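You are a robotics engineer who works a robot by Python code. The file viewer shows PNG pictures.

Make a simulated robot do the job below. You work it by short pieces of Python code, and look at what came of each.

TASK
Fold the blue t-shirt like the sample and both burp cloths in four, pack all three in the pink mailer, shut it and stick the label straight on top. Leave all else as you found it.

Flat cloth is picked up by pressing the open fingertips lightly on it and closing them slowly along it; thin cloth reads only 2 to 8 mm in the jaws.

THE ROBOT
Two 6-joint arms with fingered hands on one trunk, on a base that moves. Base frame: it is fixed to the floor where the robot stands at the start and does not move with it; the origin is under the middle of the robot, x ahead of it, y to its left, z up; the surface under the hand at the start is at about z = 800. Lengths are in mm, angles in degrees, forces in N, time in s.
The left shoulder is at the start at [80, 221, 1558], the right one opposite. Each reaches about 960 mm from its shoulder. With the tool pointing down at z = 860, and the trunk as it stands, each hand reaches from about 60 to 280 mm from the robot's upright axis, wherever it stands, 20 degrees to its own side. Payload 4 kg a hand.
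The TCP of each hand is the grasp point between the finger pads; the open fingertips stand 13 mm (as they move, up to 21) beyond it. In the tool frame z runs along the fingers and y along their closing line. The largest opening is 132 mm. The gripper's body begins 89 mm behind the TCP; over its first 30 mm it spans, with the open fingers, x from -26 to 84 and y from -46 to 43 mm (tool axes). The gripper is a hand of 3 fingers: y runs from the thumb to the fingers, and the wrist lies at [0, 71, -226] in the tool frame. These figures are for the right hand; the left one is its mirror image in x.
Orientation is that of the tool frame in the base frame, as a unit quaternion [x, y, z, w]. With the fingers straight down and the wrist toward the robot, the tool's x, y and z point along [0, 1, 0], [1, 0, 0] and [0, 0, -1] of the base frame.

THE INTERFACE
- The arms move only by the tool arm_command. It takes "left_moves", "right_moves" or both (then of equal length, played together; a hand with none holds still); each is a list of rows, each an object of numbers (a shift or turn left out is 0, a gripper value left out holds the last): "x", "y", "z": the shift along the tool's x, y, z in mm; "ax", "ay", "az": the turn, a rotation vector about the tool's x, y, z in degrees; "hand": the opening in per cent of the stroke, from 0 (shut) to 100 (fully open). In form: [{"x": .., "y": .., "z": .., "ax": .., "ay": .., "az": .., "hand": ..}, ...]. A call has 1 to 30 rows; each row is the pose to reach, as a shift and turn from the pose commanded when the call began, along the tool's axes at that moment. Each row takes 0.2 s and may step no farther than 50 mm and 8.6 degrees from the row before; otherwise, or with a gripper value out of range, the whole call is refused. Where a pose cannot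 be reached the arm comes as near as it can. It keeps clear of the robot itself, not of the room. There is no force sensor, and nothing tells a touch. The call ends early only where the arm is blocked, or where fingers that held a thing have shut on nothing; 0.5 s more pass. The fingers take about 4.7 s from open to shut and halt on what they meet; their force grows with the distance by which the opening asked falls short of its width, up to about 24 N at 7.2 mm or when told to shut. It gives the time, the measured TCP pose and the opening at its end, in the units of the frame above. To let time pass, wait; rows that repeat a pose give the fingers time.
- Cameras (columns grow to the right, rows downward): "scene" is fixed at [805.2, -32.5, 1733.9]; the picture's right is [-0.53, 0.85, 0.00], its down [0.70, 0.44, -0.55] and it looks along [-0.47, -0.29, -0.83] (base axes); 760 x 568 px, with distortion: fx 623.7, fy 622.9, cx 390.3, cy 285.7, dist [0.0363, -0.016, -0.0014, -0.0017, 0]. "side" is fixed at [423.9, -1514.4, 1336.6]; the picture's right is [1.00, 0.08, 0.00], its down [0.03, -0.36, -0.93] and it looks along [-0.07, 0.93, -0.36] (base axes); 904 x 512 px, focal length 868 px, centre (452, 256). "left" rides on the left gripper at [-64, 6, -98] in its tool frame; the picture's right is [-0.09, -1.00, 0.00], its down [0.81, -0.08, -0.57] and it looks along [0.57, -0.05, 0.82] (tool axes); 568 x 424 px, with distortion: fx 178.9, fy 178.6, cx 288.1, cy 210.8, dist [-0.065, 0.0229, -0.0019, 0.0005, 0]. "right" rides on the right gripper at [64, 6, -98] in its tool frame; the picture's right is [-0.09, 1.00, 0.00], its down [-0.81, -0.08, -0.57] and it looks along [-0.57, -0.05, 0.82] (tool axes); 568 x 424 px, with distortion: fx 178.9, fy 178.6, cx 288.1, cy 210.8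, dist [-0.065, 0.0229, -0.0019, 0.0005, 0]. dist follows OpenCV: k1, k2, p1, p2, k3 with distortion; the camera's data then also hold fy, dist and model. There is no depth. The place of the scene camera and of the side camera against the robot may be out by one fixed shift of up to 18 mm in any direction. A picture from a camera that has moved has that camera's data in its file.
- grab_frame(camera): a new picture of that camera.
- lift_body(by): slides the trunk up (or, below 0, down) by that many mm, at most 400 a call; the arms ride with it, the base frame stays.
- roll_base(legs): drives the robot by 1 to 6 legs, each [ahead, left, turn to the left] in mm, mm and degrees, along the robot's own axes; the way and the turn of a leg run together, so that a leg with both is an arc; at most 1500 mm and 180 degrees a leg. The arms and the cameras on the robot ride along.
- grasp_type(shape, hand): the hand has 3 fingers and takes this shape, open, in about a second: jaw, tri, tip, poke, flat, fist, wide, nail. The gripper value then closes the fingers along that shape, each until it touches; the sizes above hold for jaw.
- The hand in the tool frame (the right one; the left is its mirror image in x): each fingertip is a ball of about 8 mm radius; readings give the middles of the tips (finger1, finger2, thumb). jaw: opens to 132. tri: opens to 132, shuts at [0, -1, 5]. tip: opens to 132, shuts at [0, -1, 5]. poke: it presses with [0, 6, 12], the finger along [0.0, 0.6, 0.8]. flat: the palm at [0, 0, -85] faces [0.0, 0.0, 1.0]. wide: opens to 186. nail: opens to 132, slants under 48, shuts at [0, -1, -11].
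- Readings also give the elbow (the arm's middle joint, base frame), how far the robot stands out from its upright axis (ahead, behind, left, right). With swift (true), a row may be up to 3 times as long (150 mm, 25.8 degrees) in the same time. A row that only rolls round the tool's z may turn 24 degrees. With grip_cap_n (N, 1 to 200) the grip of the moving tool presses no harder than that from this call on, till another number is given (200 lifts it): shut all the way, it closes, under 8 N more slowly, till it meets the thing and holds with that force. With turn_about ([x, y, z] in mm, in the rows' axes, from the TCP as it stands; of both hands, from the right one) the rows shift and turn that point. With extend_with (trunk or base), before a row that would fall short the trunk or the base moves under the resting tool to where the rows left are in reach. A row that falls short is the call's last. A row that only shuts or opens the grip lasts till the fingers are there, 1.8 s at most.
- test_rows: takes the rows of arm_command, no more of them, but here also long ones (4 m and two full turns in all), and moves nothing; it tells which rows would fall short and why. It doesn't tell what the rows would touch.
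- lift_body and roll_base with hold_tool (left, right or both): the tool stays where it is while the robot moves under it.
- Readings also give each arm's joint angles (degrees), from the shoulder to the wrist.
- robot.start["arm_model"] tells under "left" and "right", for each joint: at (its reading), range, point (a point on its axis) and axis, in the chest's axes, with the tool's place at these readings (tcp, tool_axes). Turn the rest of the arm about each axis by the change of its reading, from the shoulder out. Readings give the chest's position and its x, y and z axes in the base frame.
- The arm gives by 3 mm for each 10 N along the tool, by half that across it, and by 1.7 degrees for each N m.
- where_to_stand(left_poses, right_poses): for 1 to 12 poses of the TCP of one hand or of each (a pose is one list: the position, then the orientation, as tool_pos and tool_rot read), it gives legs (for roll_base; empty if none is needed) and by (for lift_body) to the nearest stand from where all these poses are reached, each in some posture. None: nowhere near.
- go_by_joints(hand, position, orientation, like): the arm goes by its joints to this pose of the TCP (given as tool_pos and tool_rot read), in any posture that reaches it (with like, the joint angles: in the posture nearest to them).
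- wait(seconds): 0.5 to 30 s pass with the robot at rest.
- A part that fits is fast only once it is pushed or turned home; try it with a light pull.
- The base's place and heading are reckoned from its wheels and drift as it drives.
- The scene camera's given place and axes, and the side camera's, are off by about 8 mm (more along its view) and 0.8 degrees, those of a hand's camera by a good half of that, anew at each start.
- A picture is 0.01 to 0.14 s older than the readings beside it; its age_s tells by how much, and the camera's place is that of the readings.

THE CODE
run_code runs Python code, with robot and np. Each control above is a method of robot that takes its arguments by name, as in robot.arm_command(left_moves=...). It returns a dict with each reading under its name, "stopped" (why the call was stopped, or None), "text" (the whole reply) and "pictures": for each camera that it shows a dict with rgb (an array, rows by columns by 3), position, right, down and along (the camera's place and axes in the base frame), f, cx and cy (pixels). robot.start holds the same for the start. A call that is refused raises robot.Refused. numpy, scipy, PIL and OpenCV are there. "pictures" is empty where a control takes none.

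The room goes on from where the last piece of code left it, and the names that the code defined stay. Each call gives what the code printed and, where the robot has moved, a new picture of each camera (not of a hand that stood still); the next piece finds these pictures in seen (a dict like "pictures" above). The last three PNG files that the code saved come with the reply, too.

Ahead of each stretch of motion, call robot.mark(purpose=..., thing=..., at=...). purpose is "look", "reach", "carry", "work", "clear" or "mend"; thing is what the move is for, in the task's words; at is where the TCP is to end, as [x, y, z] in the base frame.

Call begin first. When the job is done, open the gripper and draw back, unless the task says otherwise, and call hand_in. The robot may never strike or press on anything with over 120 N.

Request:
begin()

```text
The code runs in /workdir/runs/start0.
time: 0.0
left_tool_pos: [560.5, -89.2, 1007.9]
left_tool_rot: [0.707, 0.707, -0.001, -0.001]
left_gripper_width: 131.8
left_shape: jaw
left_fingertips: [[-12.1, 73.8, 4.9], [11.6, 73.8, 4.8], [0.2, -75.2, 3.8]]
left_joint angles: [-29.4, 46.0, 0.0, 35.3, 20.6, -115.8, 32.7]
left_elbow: [338.0, 75.0, 1325.0]
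right_tool_pos: [600.3, -221.7, 942.2]
right_tool_rot: [0.707, 0.707, -0.001, -0.001]
right_gripper_width: 131.8
right_shape: jaw
right_fingertips: [[12.1, 73.6, 5.3], [-11.3, 73.7, 5.4], [0.8, -74.6, 5.1]]
right_joint angles: [0.0, 38.8, 0.0, 37.2, 0.0, -115.9, 0.0]
right_elbow: [345.0, -221.0, 1290.0]
trunk travel left (down, up): [-811.0, 29.0]
robot x, y, heading: [1.0, 0.0, -0.2]
stands out: [730.0, 290.0, 320.0, 290.0]
chest position: [5.5, -1.4, 1558.3]
chest axes: [[1.0, 0.0, -0.0035], [0.0, 1.0, 0.0009], [0.0035, -0.0009, 1.0]]
at 0 s; pictures: scene, right, left, side
```

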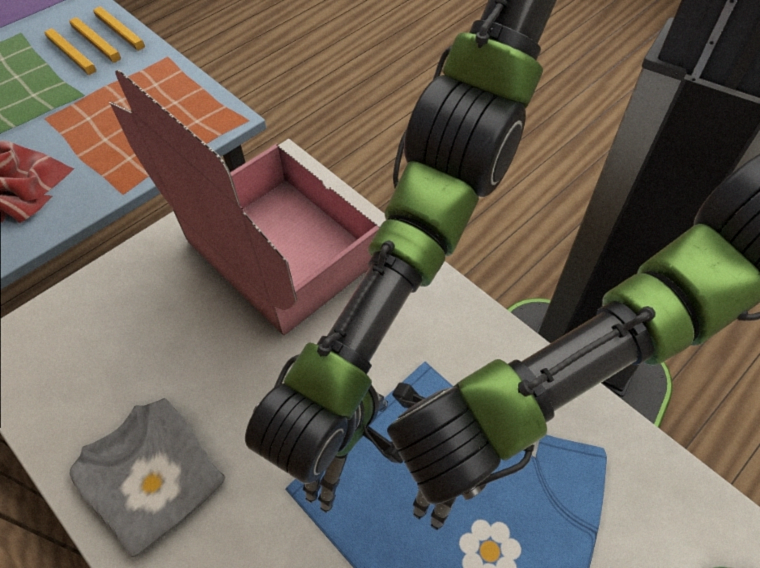

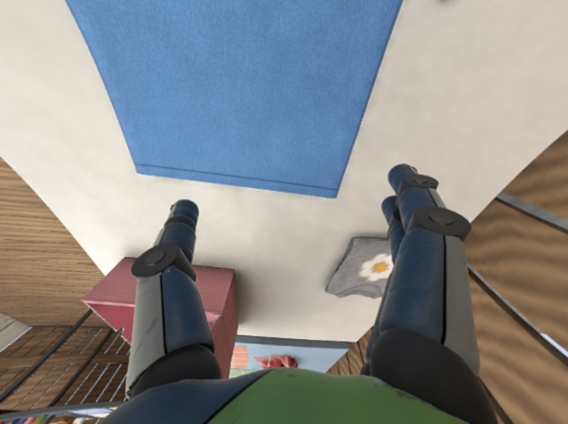

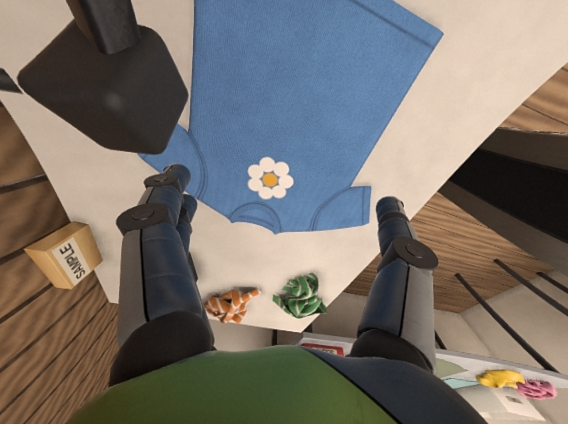

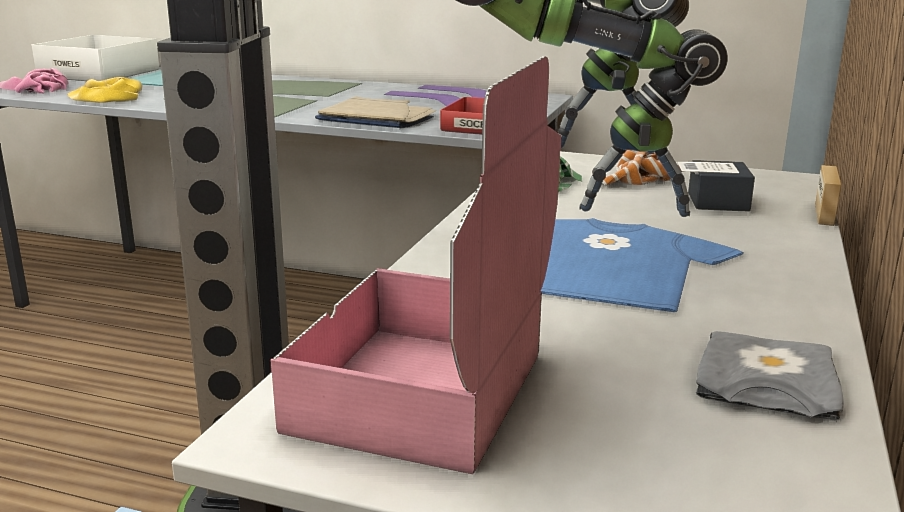

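```python
import numpy as np, cv2, json
from PIL import Image
S=robot.start
print(S.keys())
for k,v in S.items():
    if k not in('pictures','text'): print(k, v)
for n,p in S['pictures'].items():
    print(n,{k:(v if k!='rgb' else v.shape) for k,v in p.items()})
import os; print(os.listdir('.'))
def up(p,name,box=None,s=2):
    im=p['rgb'] if isinstance(p,dict) else p
    if box: im=im[box[1]:box[3],box[0]:box[2]]
    Image.fromarray(cv2.resize(np.ascontiguousarray(im),None,fx=s,fy=s,interpolation=cv2.INTER_CUBIC)).save(name)
up(S['pictures']['scene'],'a.png',s=2)
up(S['pictures']['side'],'b.png',s=2)
up(S['pictures']['left'],'c.png',s=3)
```

```text
dict_keys(['stopped', 'text', 'time', 'left_tool_pos', 'left_tool_rot', 'left_gripper_width', 'left_shape', 'left_fingertips', 'left_joint angles', 'left_elbow', 'right_tool_pos', 'right_tool_rot', 'right_gripper_width', 'right_shape', 'right_fingertips', 'right_joint angles', 'right_elbow', 'trunk travel left (down, up)', 'robot x, y, heading', 'stands out', 'chest position', 'chest axes', 'pictures', 'arm_model'])
stopped None
time 0.0
left_tool_pos [560.5, -89.2, 1007.9]
left_tool_rot [0.707, 0.707, -0.001, -0.001]
left_gripper_width 131.8
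left_shape jaw
left_fingertips [[-12.1, 73.8, 4.9], [11.6, 73.8, 4.8], [0.2, -75.2, 3.8]]
left_joint angles [-29.4, 46.0, 0.0, 35.3, 20.6, -115.8, 32.7]
left_elbow [338.0, 75.0, 1325.0]
right_tool_pos [600.3, -221.7, 942.2]
right_tool_rot [0.707, 0.707, -0.001, -0.001]
right_gripper_width 131.8
right_shape jaw
right_fingertips [[12.1, 73.6, 5.3], [-11.3, 73.7, 5.4], [0.8, -74.6, 5.1]]
right_joint angles [0.0, 38.8, 0.0, 37.2, 0.0, -115.9, 0.0]
right_elbow [345.0, -221.0, 1290.0]
trunk travel left (down, up) [-811.0, 29.0]
robot x, y, heading [1.0, 0.0, -0.2]
stands out [730.0, 290.0, 320.0, 290.0]
chest position [5.5, -1.4, 1558.3]
chest axes [[1.0, 0.0, -0.0035], [0.0, 1.0, 0.0009], [0.0035, -0.0009, 1.0]]
arm_model {'left': {'at': [-29.43, 46.0, 0.0, 35.27, 20.56, -115.79, 32.67], 'range': [[-107.0, 107.0], [-66.0, 124.0], [0.0, 0.0], [2.0, 147.0], [-164.0, 164.0], [-115.0, 115.0], [-172.0, 172.0]], 'point': [[74.2, 222.3, 103.8], [74.5, 222.2, 0.2], [145.3, 182.4, -77.7], [333.2, 76.5, -231.9], [422.6, 26.1, -285.7], [622.9, -86.9, -320.2], [578.2, -87.0, -374.1]], 'axis': [[-0.0035, 0.0009, 1.0], [-0.4914, -0.8709, -0.0009], [0.0, 0.0, 0.0], [-0.4914, -0.8709, -0.0009], [-0.8613, 0.4859, 0.1484], [-0.4149, -0.8413, 0.3465], [0.6387, 0.0019, 0.7695]], 'slides': [False, False, False, False, False, False, False], 'tcp': [553.5, -87.4, -546.2], 'tool_axes': [[-0.0005, 1.0, -0.0021], [1.0, 0.0005, 0.0054], [0.0054, -0.0021, -1.0]]}, 'right': {'at': [0.01, 38.79, 0.0, 37.21, -0.01, -115.89, 0.0], 'range': [[-107.0, 107.0], [-66.0, 124.0], [0.0, 0.0], [2.0, 147.0], [-164.0, 164.0], [-115.0, 115.0], [-172.0, 172.0]], 'point': [[74.2, -219.3, 104.2], [74.5, -219.4, 0.6], [145.3, -219.5, -86.8], [340.0, -219.7, -267.0], [437.2, -219.8, -329.9], [663.1, -219.8, -385.4], [618.4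, -219.9, -439.2]], 'axis': [[0.0035, -0.0009, -1.0], [-0.0001, -1.0, 0.0009], [0.0, 0.0, 0.0], [-0.0001, -1.0, 0.0009], [0.9712, -0.0003, -0.2384], [-0.0001, -1.0, 0.001], [-0.6385, -0.0007, -0.7696]], 'slides': [False, False, False, False, False, False, False], 'tcp': [593.6, -220.1, -611.4], 'tool_axes': [[0.0, 1.0, -0.001], [1.0, 0.0, 0.0056], [0.0056, -0.001, -1.0]]}}
scene {'position': array([ 805.2,  -32.5, 1733.9]), 'right': array([-0.5321,  0.8467,  0.    ]), 'down': array([ 0.705 ,  0.443 , -0.5539]), 'along': array([-0.469 , -0.2947, -0.8326]), 'f': 623.7, 'cx': 390.3, 'cy': 285.7, 'fy': 622.9, 'dist': array([ 0.0363, -0.016 , -0.0014, -0.0017,  0.    ]), 'model': 'radial', 'age_s': 0.103, 'rgb': (568, 760, 3)}
right {'position': array([ 606.3, -157.9, 1039.8]), 'right': array([ 9.956e-01, -9.330e-02, -8.000e-04]), 'down': array([-0.0759, -0.8154,  0.574 ]), 'along': array([-0.0542, -0.5714, -0.8189]), 'f': 178.9, 'cx': 288.1, 'cy': 210.8, 'fy': 178.6, 'dist': array([-0.065 ,  0.0229, -0.0019,  0.0005,  0.    ]), 'model': 'radial', 'age_s': 0.033, 'rgb': (424, 568, 3)}
left {'position': array([ 566.3, -152.4, 1105.8]), 'right': array([-9.957e-01, -9.270e-02,  9.000e-04]), 'down': array([-0.0752,  0.8143,  0.5756]), 'along': array([-0.0541,  0.5731, -0.8177]), 'f': 178.9, 'cx': 288.1, 'cy': 210.8, 'fy': 178.6, 'dist': array([-0.065 ,  0.0229, -0.0019,  0.0005,  0.    ]), 'model': 'radial', 'age_s': 0.037, 'rgb': (424, 568, 3)}
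side {'position': array([  423.9, -1514.4,  1336.6]), 'right': array([0.9971, 0.0765, 0.    ]), 'down': array([ 0.0274, -0.3571, -0.9337]), 'along': array([-0.0714,  0.9309, -0.3581]), 'f': 868.0, 'cx': 452.0, 'cy': 256.0, 'age_s': 0.069, 'rgb': (512, 904, 3)}
['now.json', '.link', '.new', '.mark', '.shown', 'printed.txt', 'pics']
at 0 s; pictures: a.png, b.png, c.png
```

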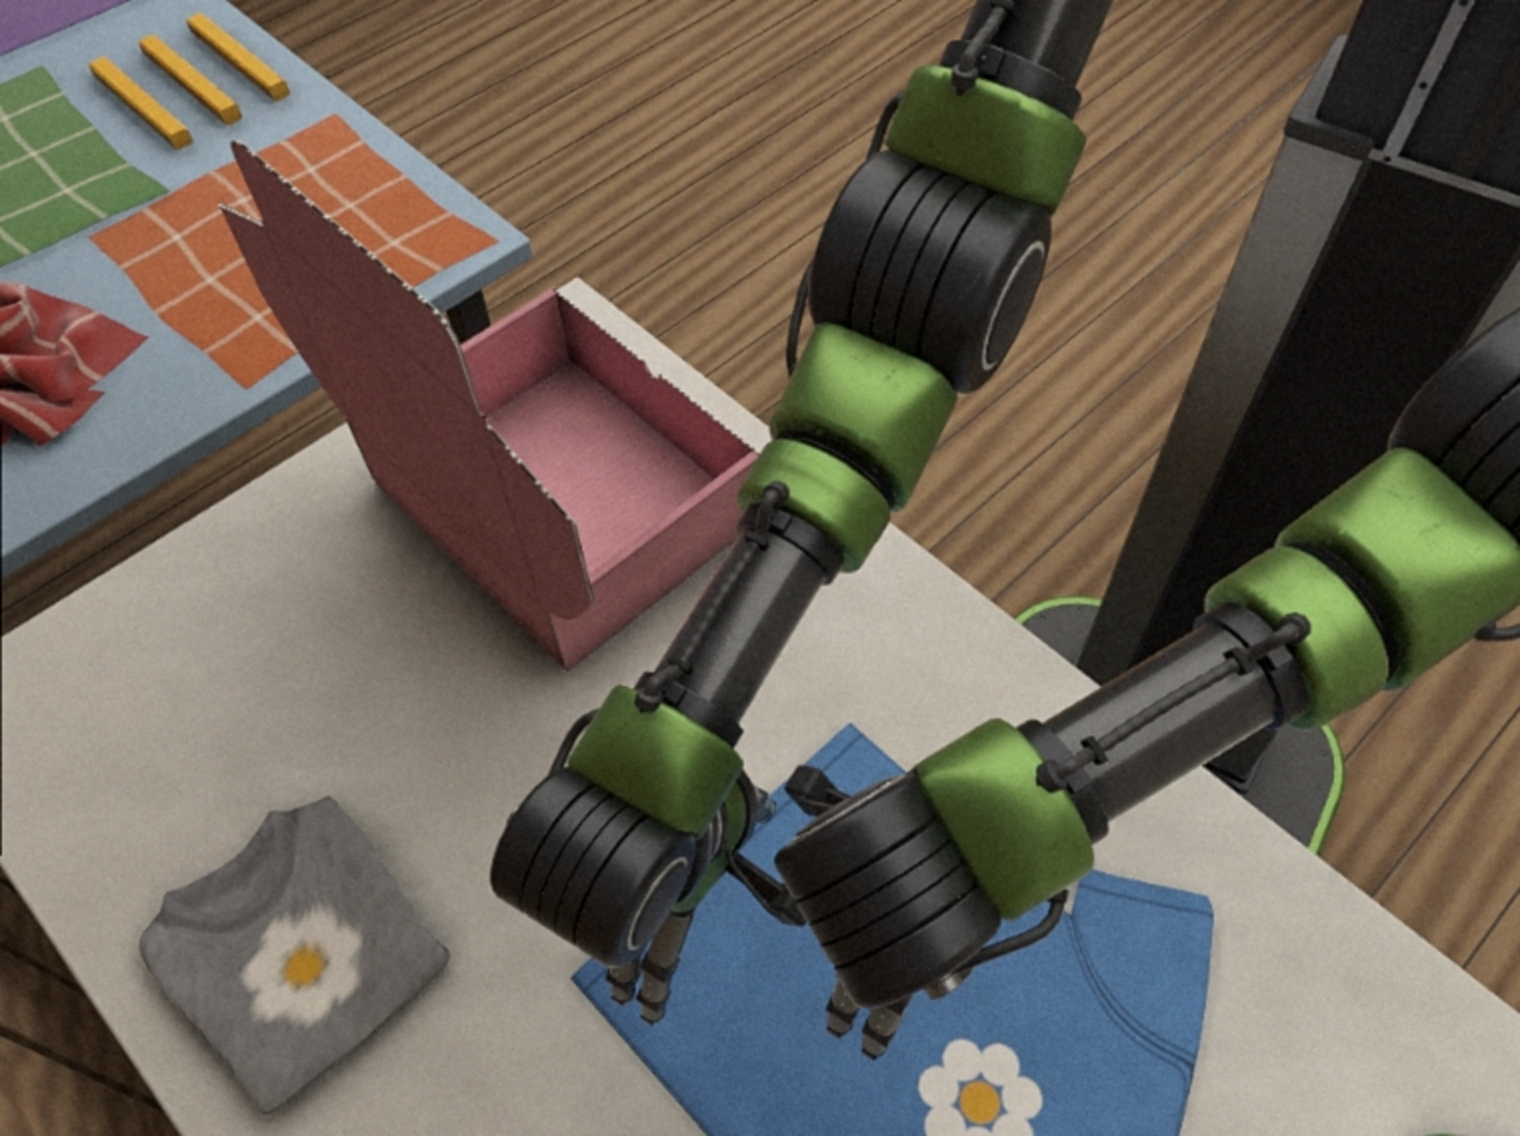

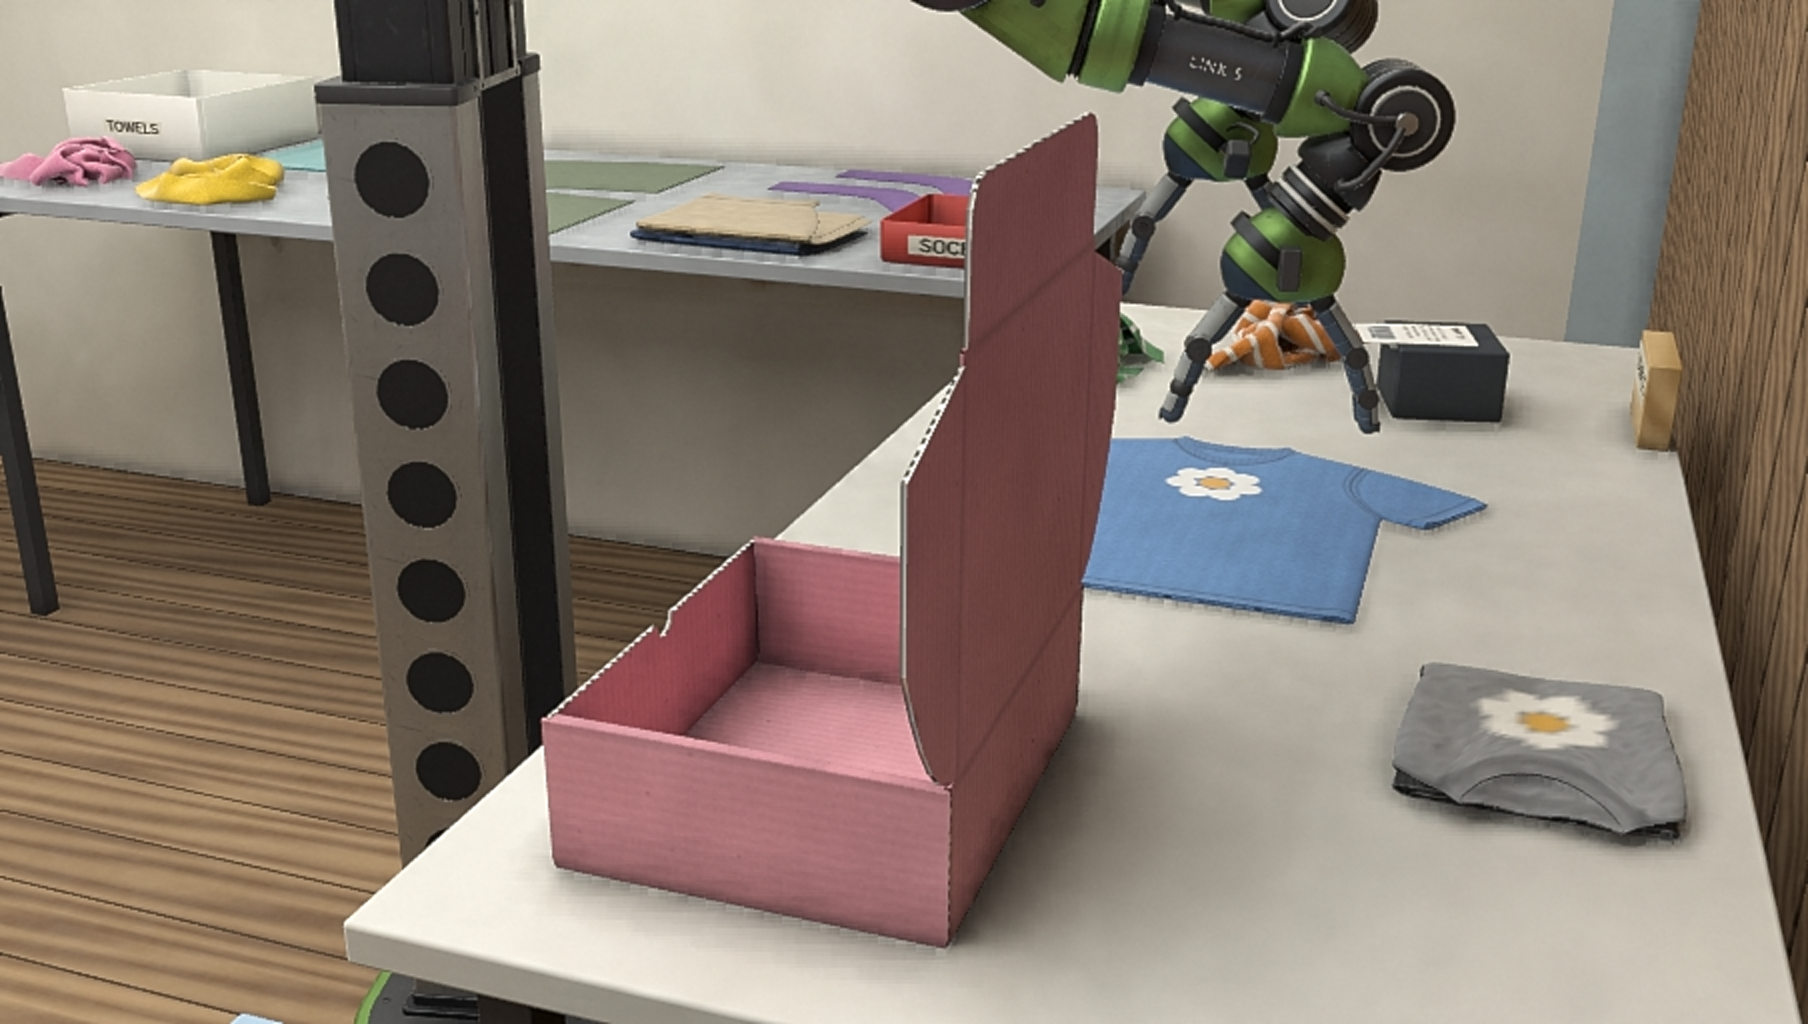

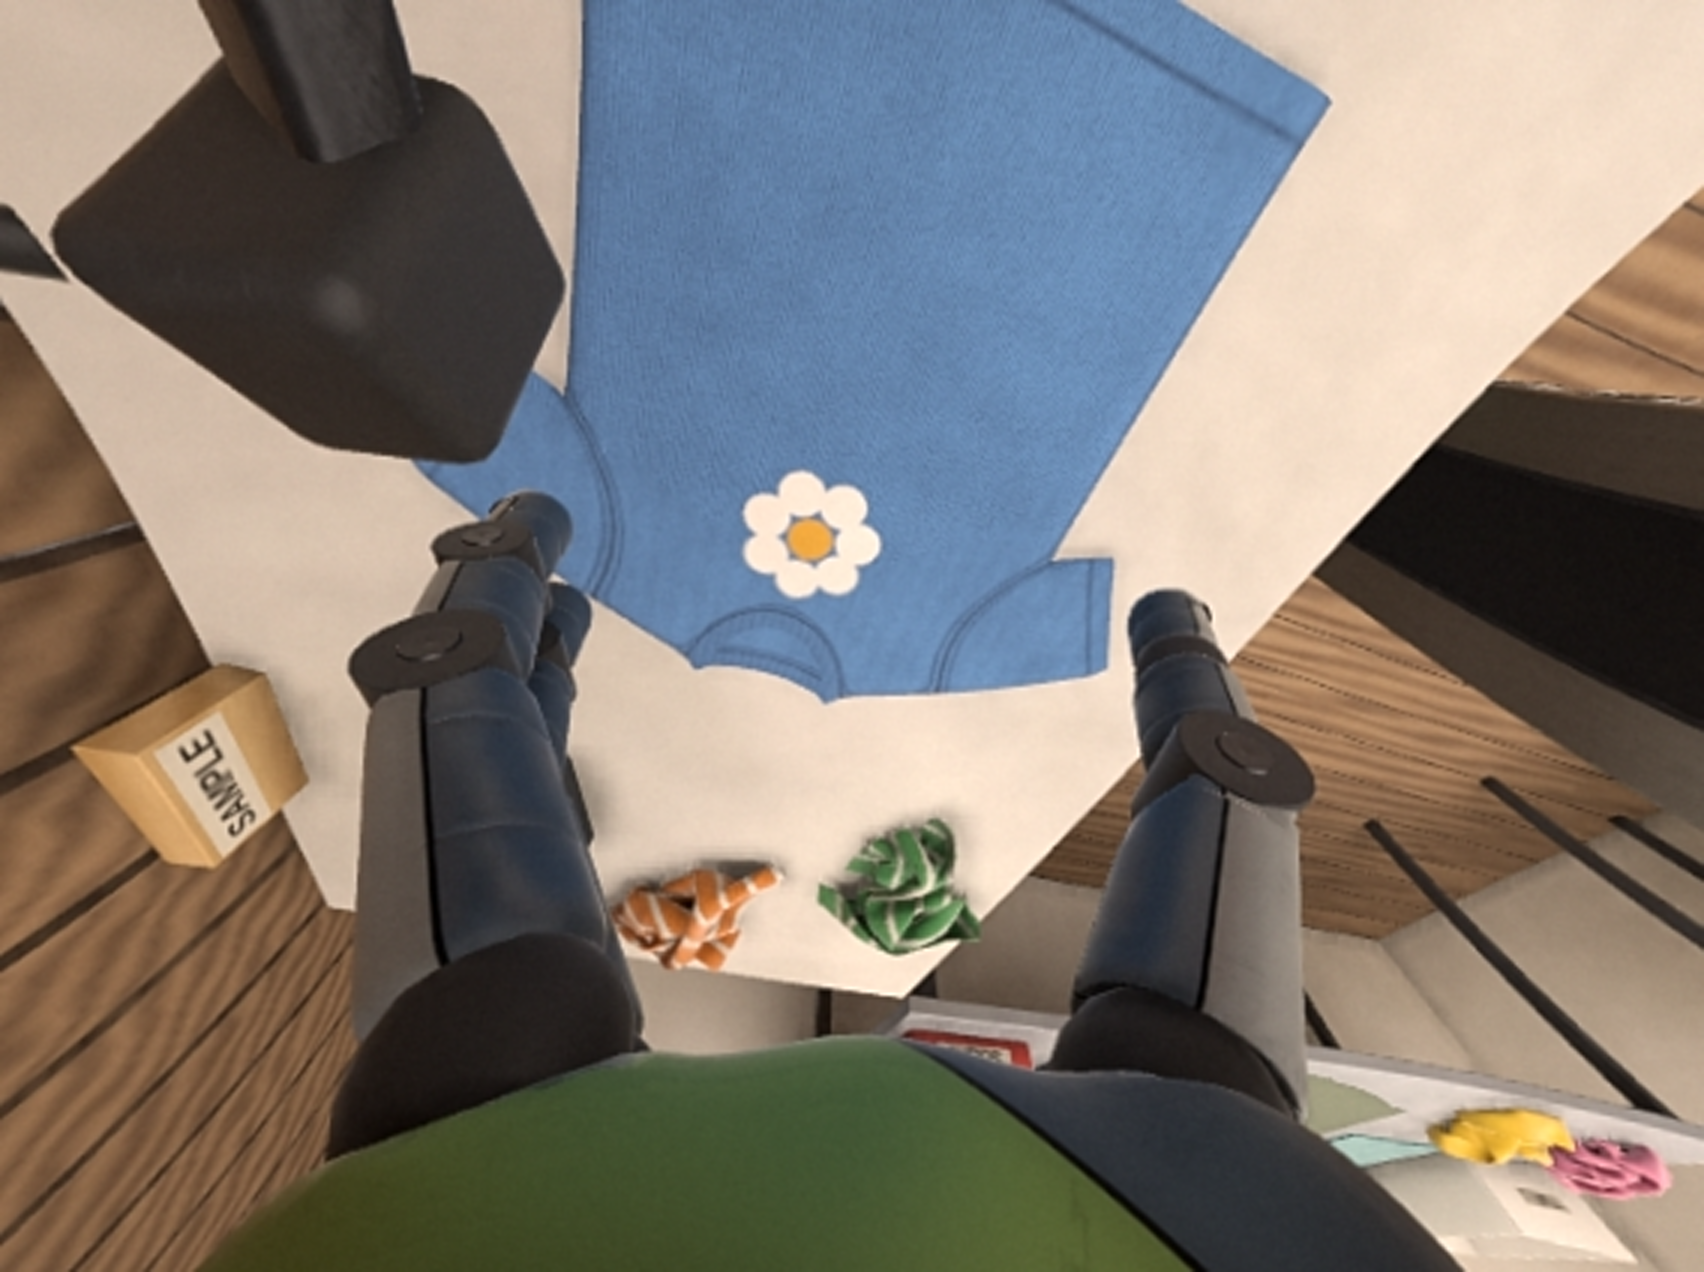

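```python
from scipy.spatial.transform import Rotation as Rot, Slerp
def Kd(p):
    K=np.array([[p['f'],0,p['cx']],[0,p.get('fy',p['f']),p['cy']],[0,0,1.]])
    d=np.array(p.get('dist',np.zeros(5)),float)
    return K,d
def Rc(p): return np.array([p['right'],p['down'],p['along']],float)
def ray(p,uv):
    K,d=Kd(p)
    uv=np.array(uv,float).reshape(-1,1,2)
    n=cv2.undistortPointsIter(uv,K,d,None,None,(3,100,1e-9)).reshape(-1,2)
    v=np.c_[n,np.ones(len(n))]@Rc(p)
    return v/np.linalg.norm(v,axis=1,keepdims=True)
def px2w(p,uv,z=800):
    v=ray(p,uv); o=np.array(p['position'],float)
    t=(z-o[2])/v[:,2]
    return np.squeeze(o+v*t[:,None])
def w2px(p,P):
    K,d=Kd(p); P=np.array(P,float).reshape(-1,3)
    c=(P-p['position'])@Rc(p).T
    x=c[:,0]/c[:,2]; y=c[:,1]/c[:,2]; r2=x*x+y*y
    k=1+d[0]*r2+d[1]*r2*r2+d[4]*r2**3
    xd=x*k+2*d[2]*x*y+d[3]*(r2+2*x*x); yd=y*k+d[2]*(r2+2*y*y)+2*d[3]*x*y
    uv=np.c_[K[0,0]*xd+K[0,2],K[1,1]*yd+K[1,2]]
    uv[(c[:,2]<=1)|(r2>6)]=-1e4
    return np.squeeze(uv)
def tri(obs):
    A=np.zeros((3,3));b=np.zeros(3)
    for p,uv in obs:
        v=ray(p,uv)[0]; M=np.eye(3)-np.outer(v,v); A+=M; b+=M@p['position']
    X=np.linalg.solve(A,b)
    return X,[round(float(np.linalg.norm(np.cross(X-p['position'],ray(p,uv)[0]))),1) for p,uv in obs]
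def ortho(p,xr=(200,1000),yr=(-800,800),z=800,s=1.0,name=None,grid=50,marks=None):
    # image: up=+x, left=+y
    xs=np.arange(xr[1],xr[0],-1/s); ys=np.arange(yr[1],yr[0],-1/s)
    Y,X=np.meshgrid(ys,xs)
    uv=w2px(p,np.c_[X.ravel(),Y.ravel(),np.full(X.size,z)]).reshape(X.shape+(2,)).astype(np.float32)
    im=cv2.remap(np.ascontiguousarray(p['rgb']),uv[...,0],uv[...,1],cv2.INTER_CUBIC)
    raw=im.copy()
    if grid:
        ov=im.copy()
        for x in range(int(np.ceil(xr[0]/grid))*grid,int(xr[1])+1,grid):
            r=int(round((xr[1]-x)*s)); cv2.line(ov,(0,r),(im.shape[1],r),(0,255,255) if x%100==0 else (0,150,150),1)
        for y in range(int(np.ceil(yr[0]/grid))*grid,int(yr[1])+1,grid):
            c=int(round((yr[1]-y)*s)); cv2.line(ov,(c,0),(c,im.shape[0]),(0,255,255) if y%100==0 else (0,150,150),1)
        im=cv2.addWeighted(ov,0.35,im,0.65,0)
        st=100 if s<2 else 50
        for x in range(int(np.ceil(xr[0]/st))*st,int(xr[1])+1,st):
            cv2.putText(im,str(x),(2,int((xr[1]-x)*s)-2),0,0.45,(255,0,0),1)
        for y in range(int(np.ceil(yr[0]/st))*st,int(yr[1])+1,st):
            cv2.putText(im,str(y),(int((yr[1]-y)*s)+2,12),0,0.45,(255,0,0),1)
    if marks is not None:
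        for m in marks: cv2.circle(im,(int(round((yr[1]-m[1])*s)),int(round((xr[1]-m[0])*s))),4,(255,0,255),1)
    if name: Image.fromarray(im).save(name)
    return raw
P0=S['pictures']
a=ortho(P0['scene'],name='a.png',yr=(-900,700))
b=ortho(P0['left'],name='b.png',yr=(-500,1100))
c=ortho(P0['right'],name='c.png',yr=(-900,700))
```

```text
at 0 s; pictures: a.png, b.png, c.png
```

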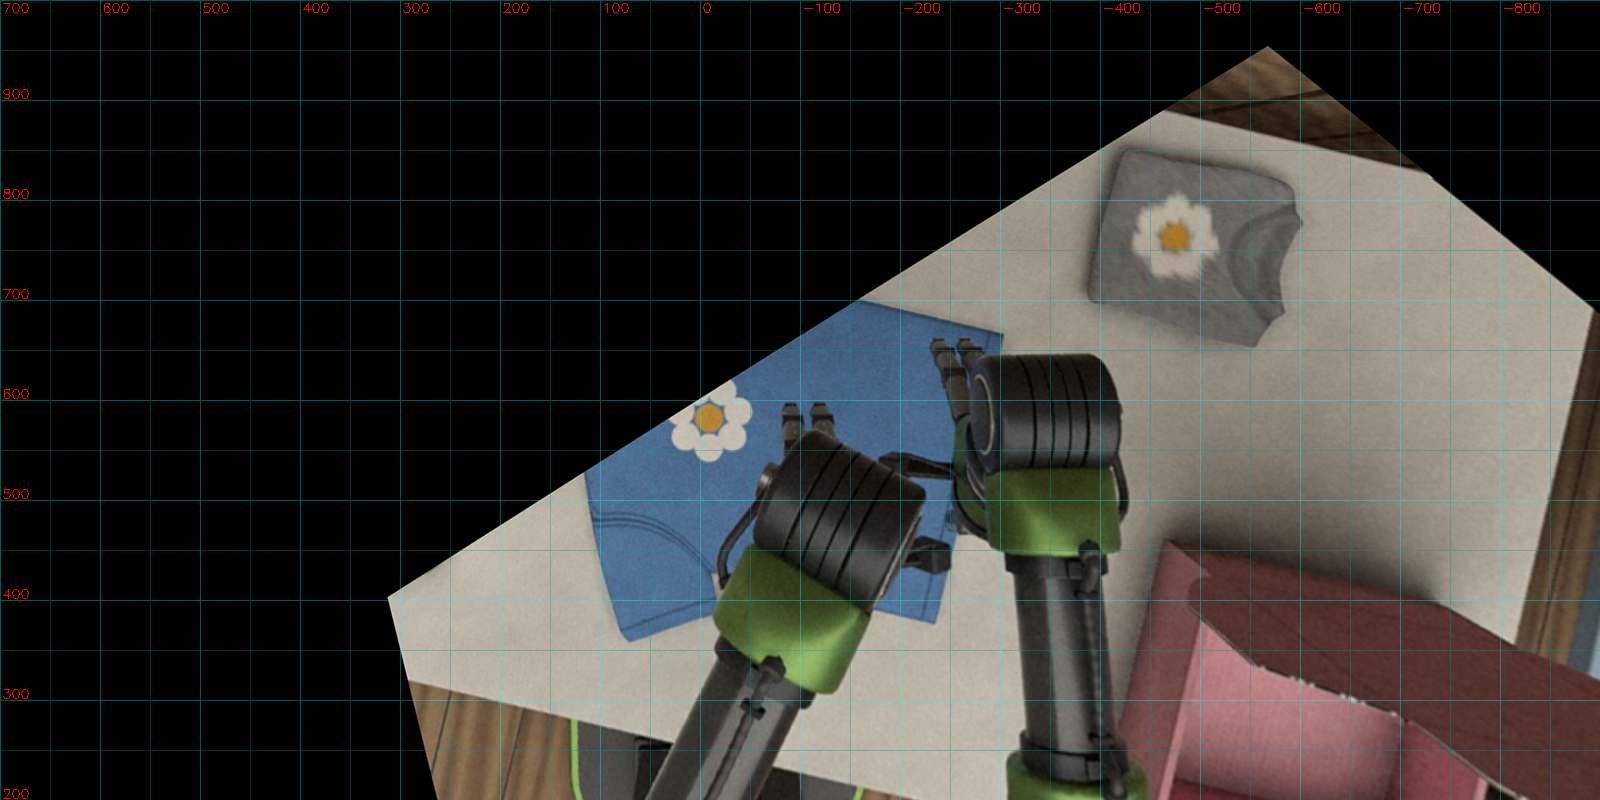

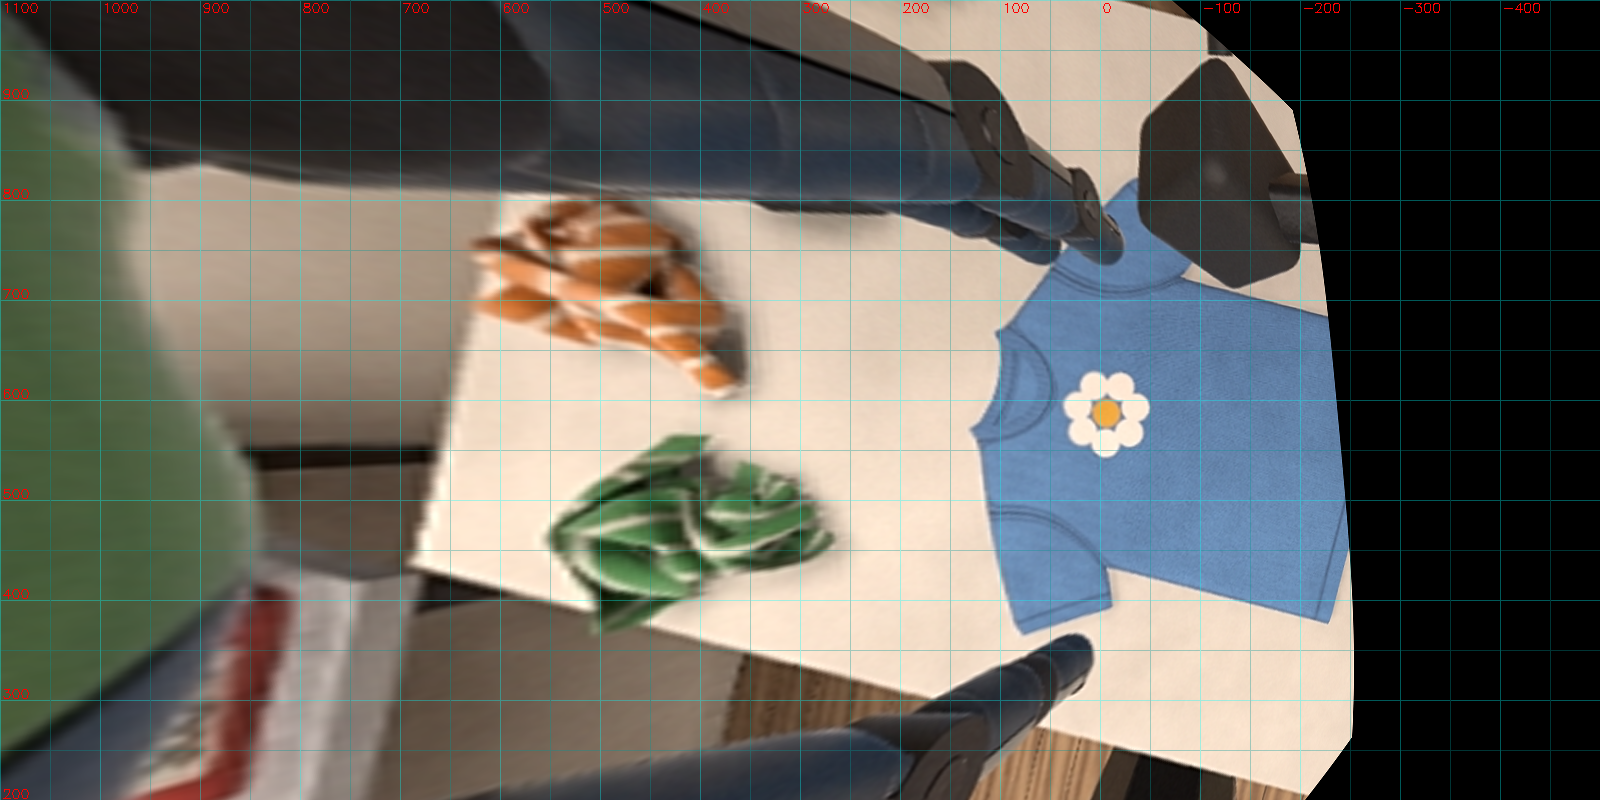

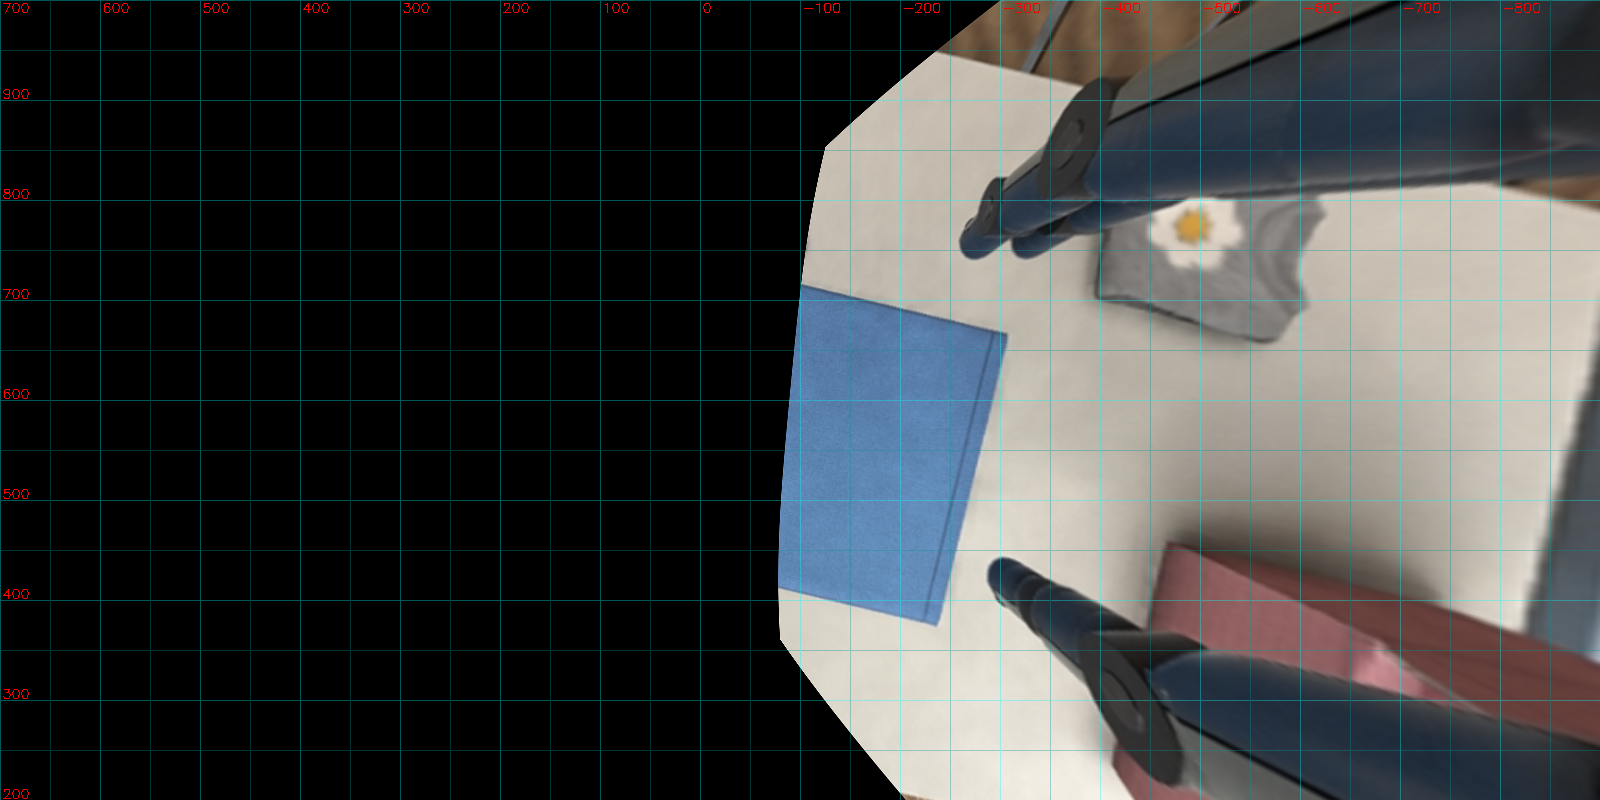

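```python
import time
print([m for m in dir(robot) if not m.startswith('_')])
AM=S['arm_model']
def fk_chest(side,q):
    m=AM[side]; R=np.eye(3); t=np.zeros(3); pts=[]; axs=[]
    for i in range(7):
        a=np.array(m['axis'][i]); p=np.array(m['point'][i])
        pts.append(R@p+t); axs.append(R@a)
        if np.linalg.norm(a)<.5: continue
        Ri=Rot.from_rotvec(a/np.linalg.norm(a)*np.radians(q[i]-m['at'][i])).as_matrix()
        t=R@(p-Ri@p)+t; R=R@Ri
    return R@np.array(m['tcp'])+t, R@np.array(m['tool_axes']).T, np.array(pts), np.array(axs)
def chest_of(r): return np.array(r['chest position'],float), np.array(r['chest axes'],float).T
for s in('left','right'):
    p,R,pts,_=fk_chest(s,S[s+'_joint angles']); c,C=chest_of(S); print(c+C@p, (C@R).round(3))
up(P0['side'],'a.png',box=(670,300,880,440),s=6)
up(P0['side'],'b.png',box=(540,130,860,260),s=5)
up(P0['scene'],'c.png',box=(90,50,420,350),s=4)
```

```text
['Refused', 'start']
[ 557.28415441  -88.21460888 1010.26040733] [[-0.001  1.     0.002]
 [ 1.     0.001 -0.002]
 [-0.002  0.002 -1.   ]]
[ 596.96757709 -220.8183167   944.68275858] [[-0.     1.     0.002]
 [ 1.     0.     0.   ]
 [ 0.     0.002 -1.   ]]
at 0 s; pictures: a.png, b.png, c.png
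```

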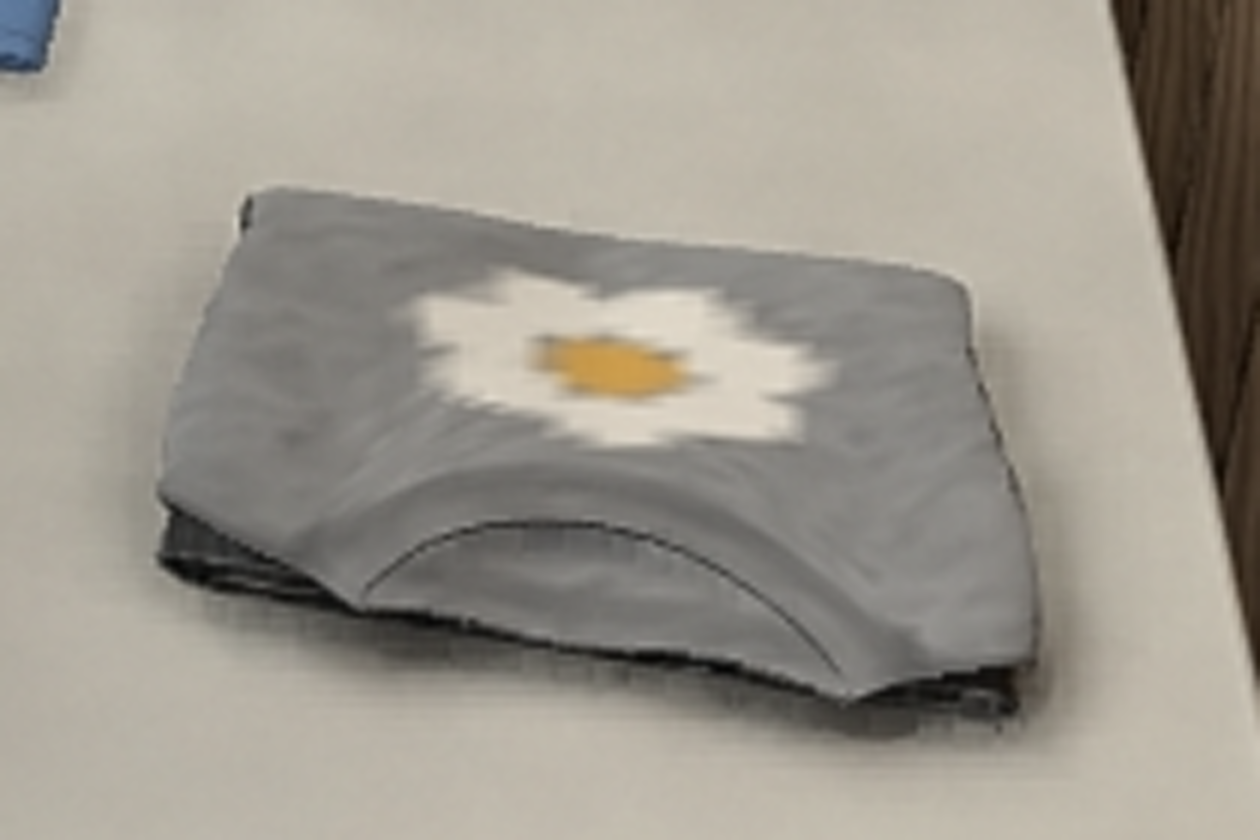

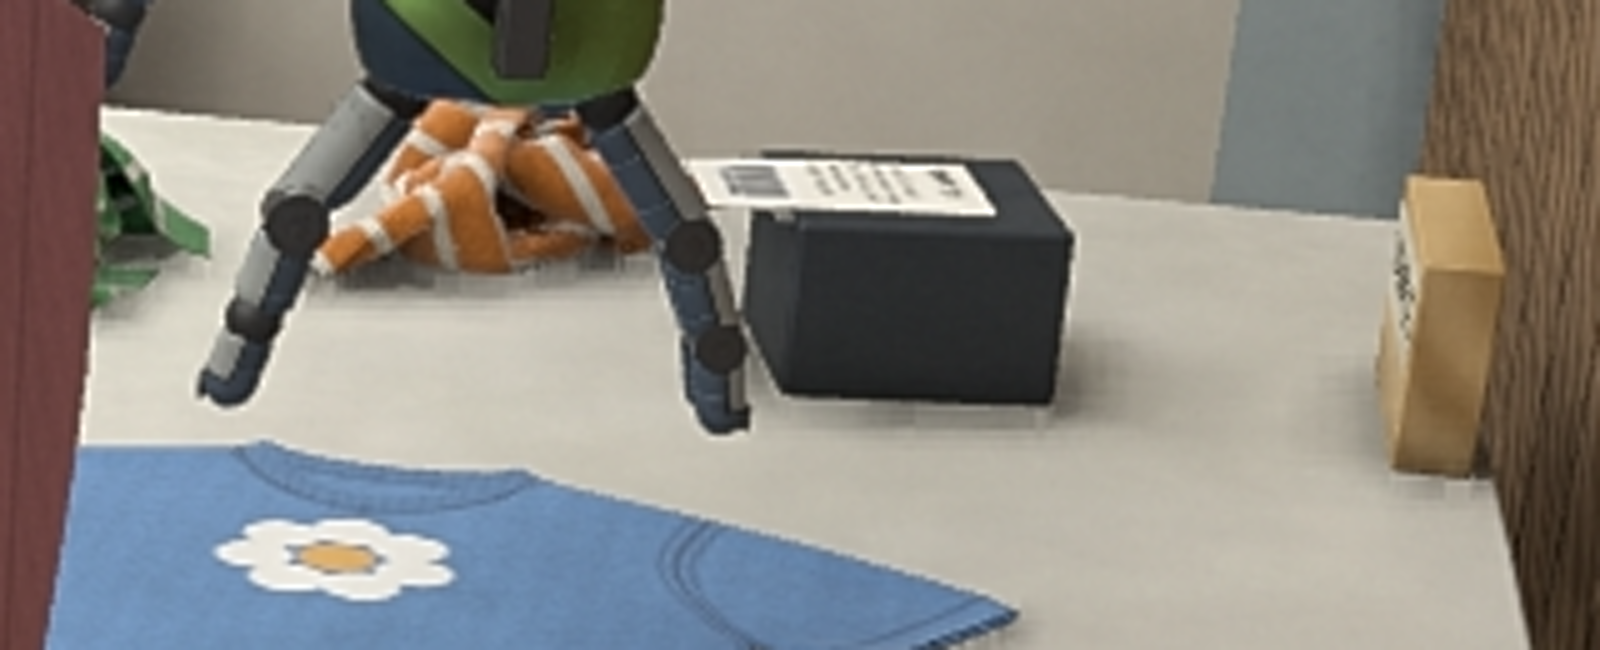

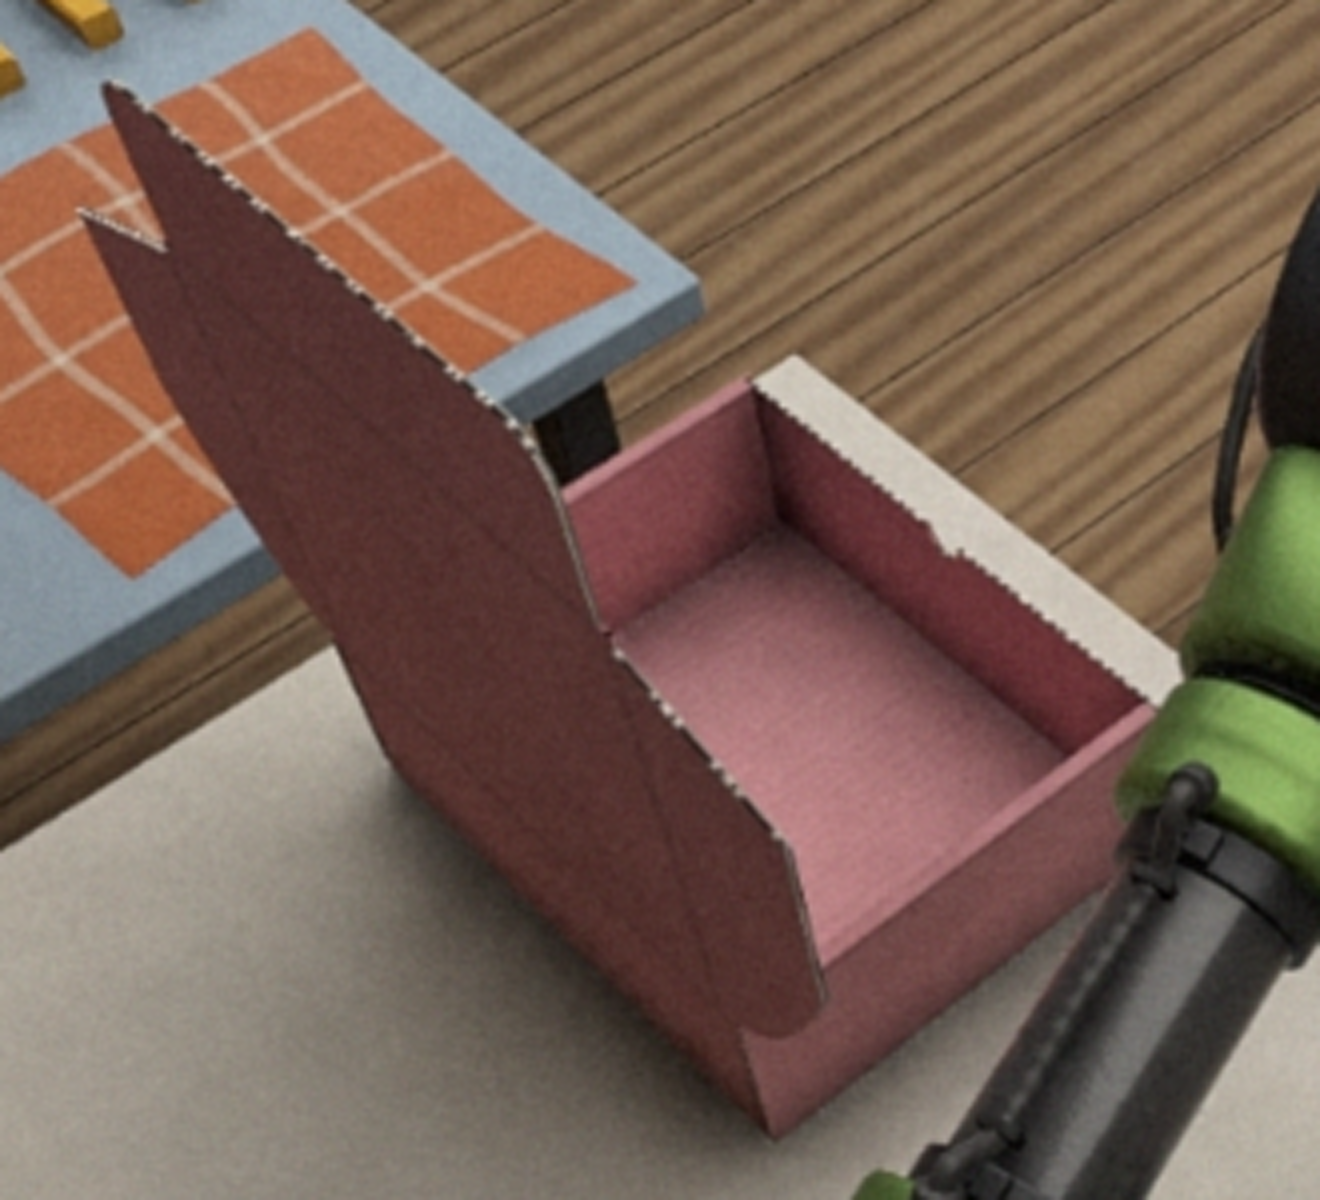

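```python
from scipy.optimize import least_squares
def d2(u,v,s=2): return ((u+.5)/s-.5,(v+.5)/s-.5)
OB={'scene':{'hemN':d2(851,723),'hemF':d2(571,977),'fl':d2(980,1101),'slNo':d2(1211,897),'pitN':d2(1070,913),'bBL':d2(567,668),'bBR':d2(374,481),'bFRt':d2(557,291),'tNR':d2(577,278),'sfl':d2(303,966),'wingRtop':d2(220,207),'lidL':d2(485,417),'bFRi':d2(569,362)},
'side':{'hemF':d2(1355,623),'fl':d2(1214,483),'slFo':d2(1488,505),'slFi':d2(1425,529),'pitF':d2(1380,519),'colN':d2(1181,436),'colF':d2(1291,448),'bBR':d2(948,945),'bBL':d2(1078,713),'bFRt':d2(543,719),'tNR':d2(345,922),'sfl':d2(1545,721),'wingRtop':d2(904,482),'lidL':d2(1097,251)},
'left':{'hemN':d2(1331,101,3),'fl':d2(812,539,3),'slNo':d2(1107,673,3),'slNi':d2(1113,558,3),'pitN':d2(1055,560,3),'pitF':d2(567,393,3),'colN':d2(829,703,3),'colF':d2(695,668,3),'tNL':d2(905,997,3),'tFL':d2(328,908,3)},
'right':{'hemN':(138,172),'hemF':(336,197),'bBL':(235,269),'sfl':(379,267)}}
del OB['scene']['bFRi']
flat={'hemN':1,'hemF':1,'fl':3,'slNo':1,'slNi':1,'pitN':1,'pitF':1,'colN':1,'colF':1,'slFo':1,'slFi':1,'bBL':0,'bBR':0,'tNR':0,'tNL':0,'tFL':0}
names=sorted({k for o in OB.values() for k in o}); cams=list(OB)
def corr(p,x):
    q=dict(p); R=Rc(p); q['position']=np.array(p['position'])+R.T@x[:3]
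    R2=Rot.from_rotvec(np.radians(x[3:6])).as_matrix()@R
    q['right'],q['down'],q['along']=R2; return q
X0=[]
for n in names:
    ob=[(P0[c],OB[c][n]) for c in cams if n in OB[c]]
    X0.append(px2w(*ob[0]) if n in flat else tri(ob)[0])
def res(x):
    r=[]; zt=x[24]; X=x[25:].reshape(-1,3)
    for i,c in enumerate(cams):
        q=corr(P0[c],x[6*i:6*i+6]); k=1 if i<2 else .5
        r+=list(x[6*i:6*i+3]/(7*k))+list(x[6*i+3:6*i+6]/(.6*k))
        for n,uv in OB[c].items(): r+=list((w2px(q,X[names.index(n)])-uv)/0.8)
    for n,h in flat.items(): r.append((X[names.index(n),2]-zt-h)/1)
    r.append((zt-800)/5)
    return np.array(r)
o=least_squares(res,np.r_[np.zeros(24),800,np.ravel(X0)])
print(o.cost,o.x[:24].reshape(4,6).round(2),o.x[24])
CC={c:o.x[6*i:6*i+6].copy() for i,c in enumerate(cams)}
PT={n:o.x[25:].reshape(-1,3)[i] for i,n in enumerate(names)}
d=PT['tNL']-PT['tNR']; print('table angle',np.degrees(np.arctan2(-d[0],d[1])))
TH=np.radians(-13.0); RT=Rot.from_rotvec([0,0,TH]).as_matrix()
def T2B(p): return np.array(p,float)@RT.T
def B2T(p): return np.array(p,float)@RT
for n in names: print(n,PT[n].round(1),B2T(PT[n]).round(1))
```

```text
14.54737898883295 [[-1.53  7.91 -3.41 -0.5  -0.26 -0.74]
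 [ 3.18 -0.14  0.77 -0.17  0.33  0.45]
 [ 1.2  -1.36 -2.47 -0.11 -0.13  0.18]
 [-1.95 -1.37 -0.49 -0.04  0.2  -0.21]] 799.1199091277841
table angle -14.286949011085918
bBL [ 456.9 -467.1  798.6] [ 550.3 -352.4  798.6]
bBR [ 387.1 -743.   800. ] [ 544.4 -636.8  800. ]
bFRt [ 159.8 -682.4  890.5] [ 309.2 -629.   890.5]
colF [666.8 102.4 800.2] [626.6 249.8 800.2]
colN [564.4 127.6 800.3] [521.2 251.3 800.3]
fl [584.8  -9.6 801.9] [572.  122.2 801.9]
hemF [ 664.7 -304.9  799.9] [ 716.3 -147.6  799.9]
hemN [ 375.4 -232.1  800.2] [ 418.  -141.7  800.2]
lidL [ 454.7 -477.5 1114.2] [ 550.4 -363.  1114.2]
pitF [720.6 -83.8 800.2] [721.   80.4 800.2]
pitN [429.  -10.2 800.2] [420.3  86.5 800.2]
sfl [ 760.  -474.2  810.7] [ 847.2 -291.   810.7]
slFi [ 754.8 -103.5  800.1] [758.8  69.  800.1]
slFo [821.9 -38.4 800.1] [809.4 147.5 800.1]
slNi [391.3 -15.1 800.1] [384.7  73.3 800.1]
slNo [361.7  76.4 800.3] [335.2 155.8 800.3]
tFL [1140.3  519.5  799.1] [994.2 762.6 799.1]
tNL [427.5 682.6 799.1] [263.  761.2 799.1]
tNR [  63.1 -748.1  798.5] [ 229.8 -714.7  798.5]
wingRtop [ 369.1 -811.8 1082.4] [ 542.3 -708.  1082.4]
at 0 s; pictures: none, as the robot has not moved
```

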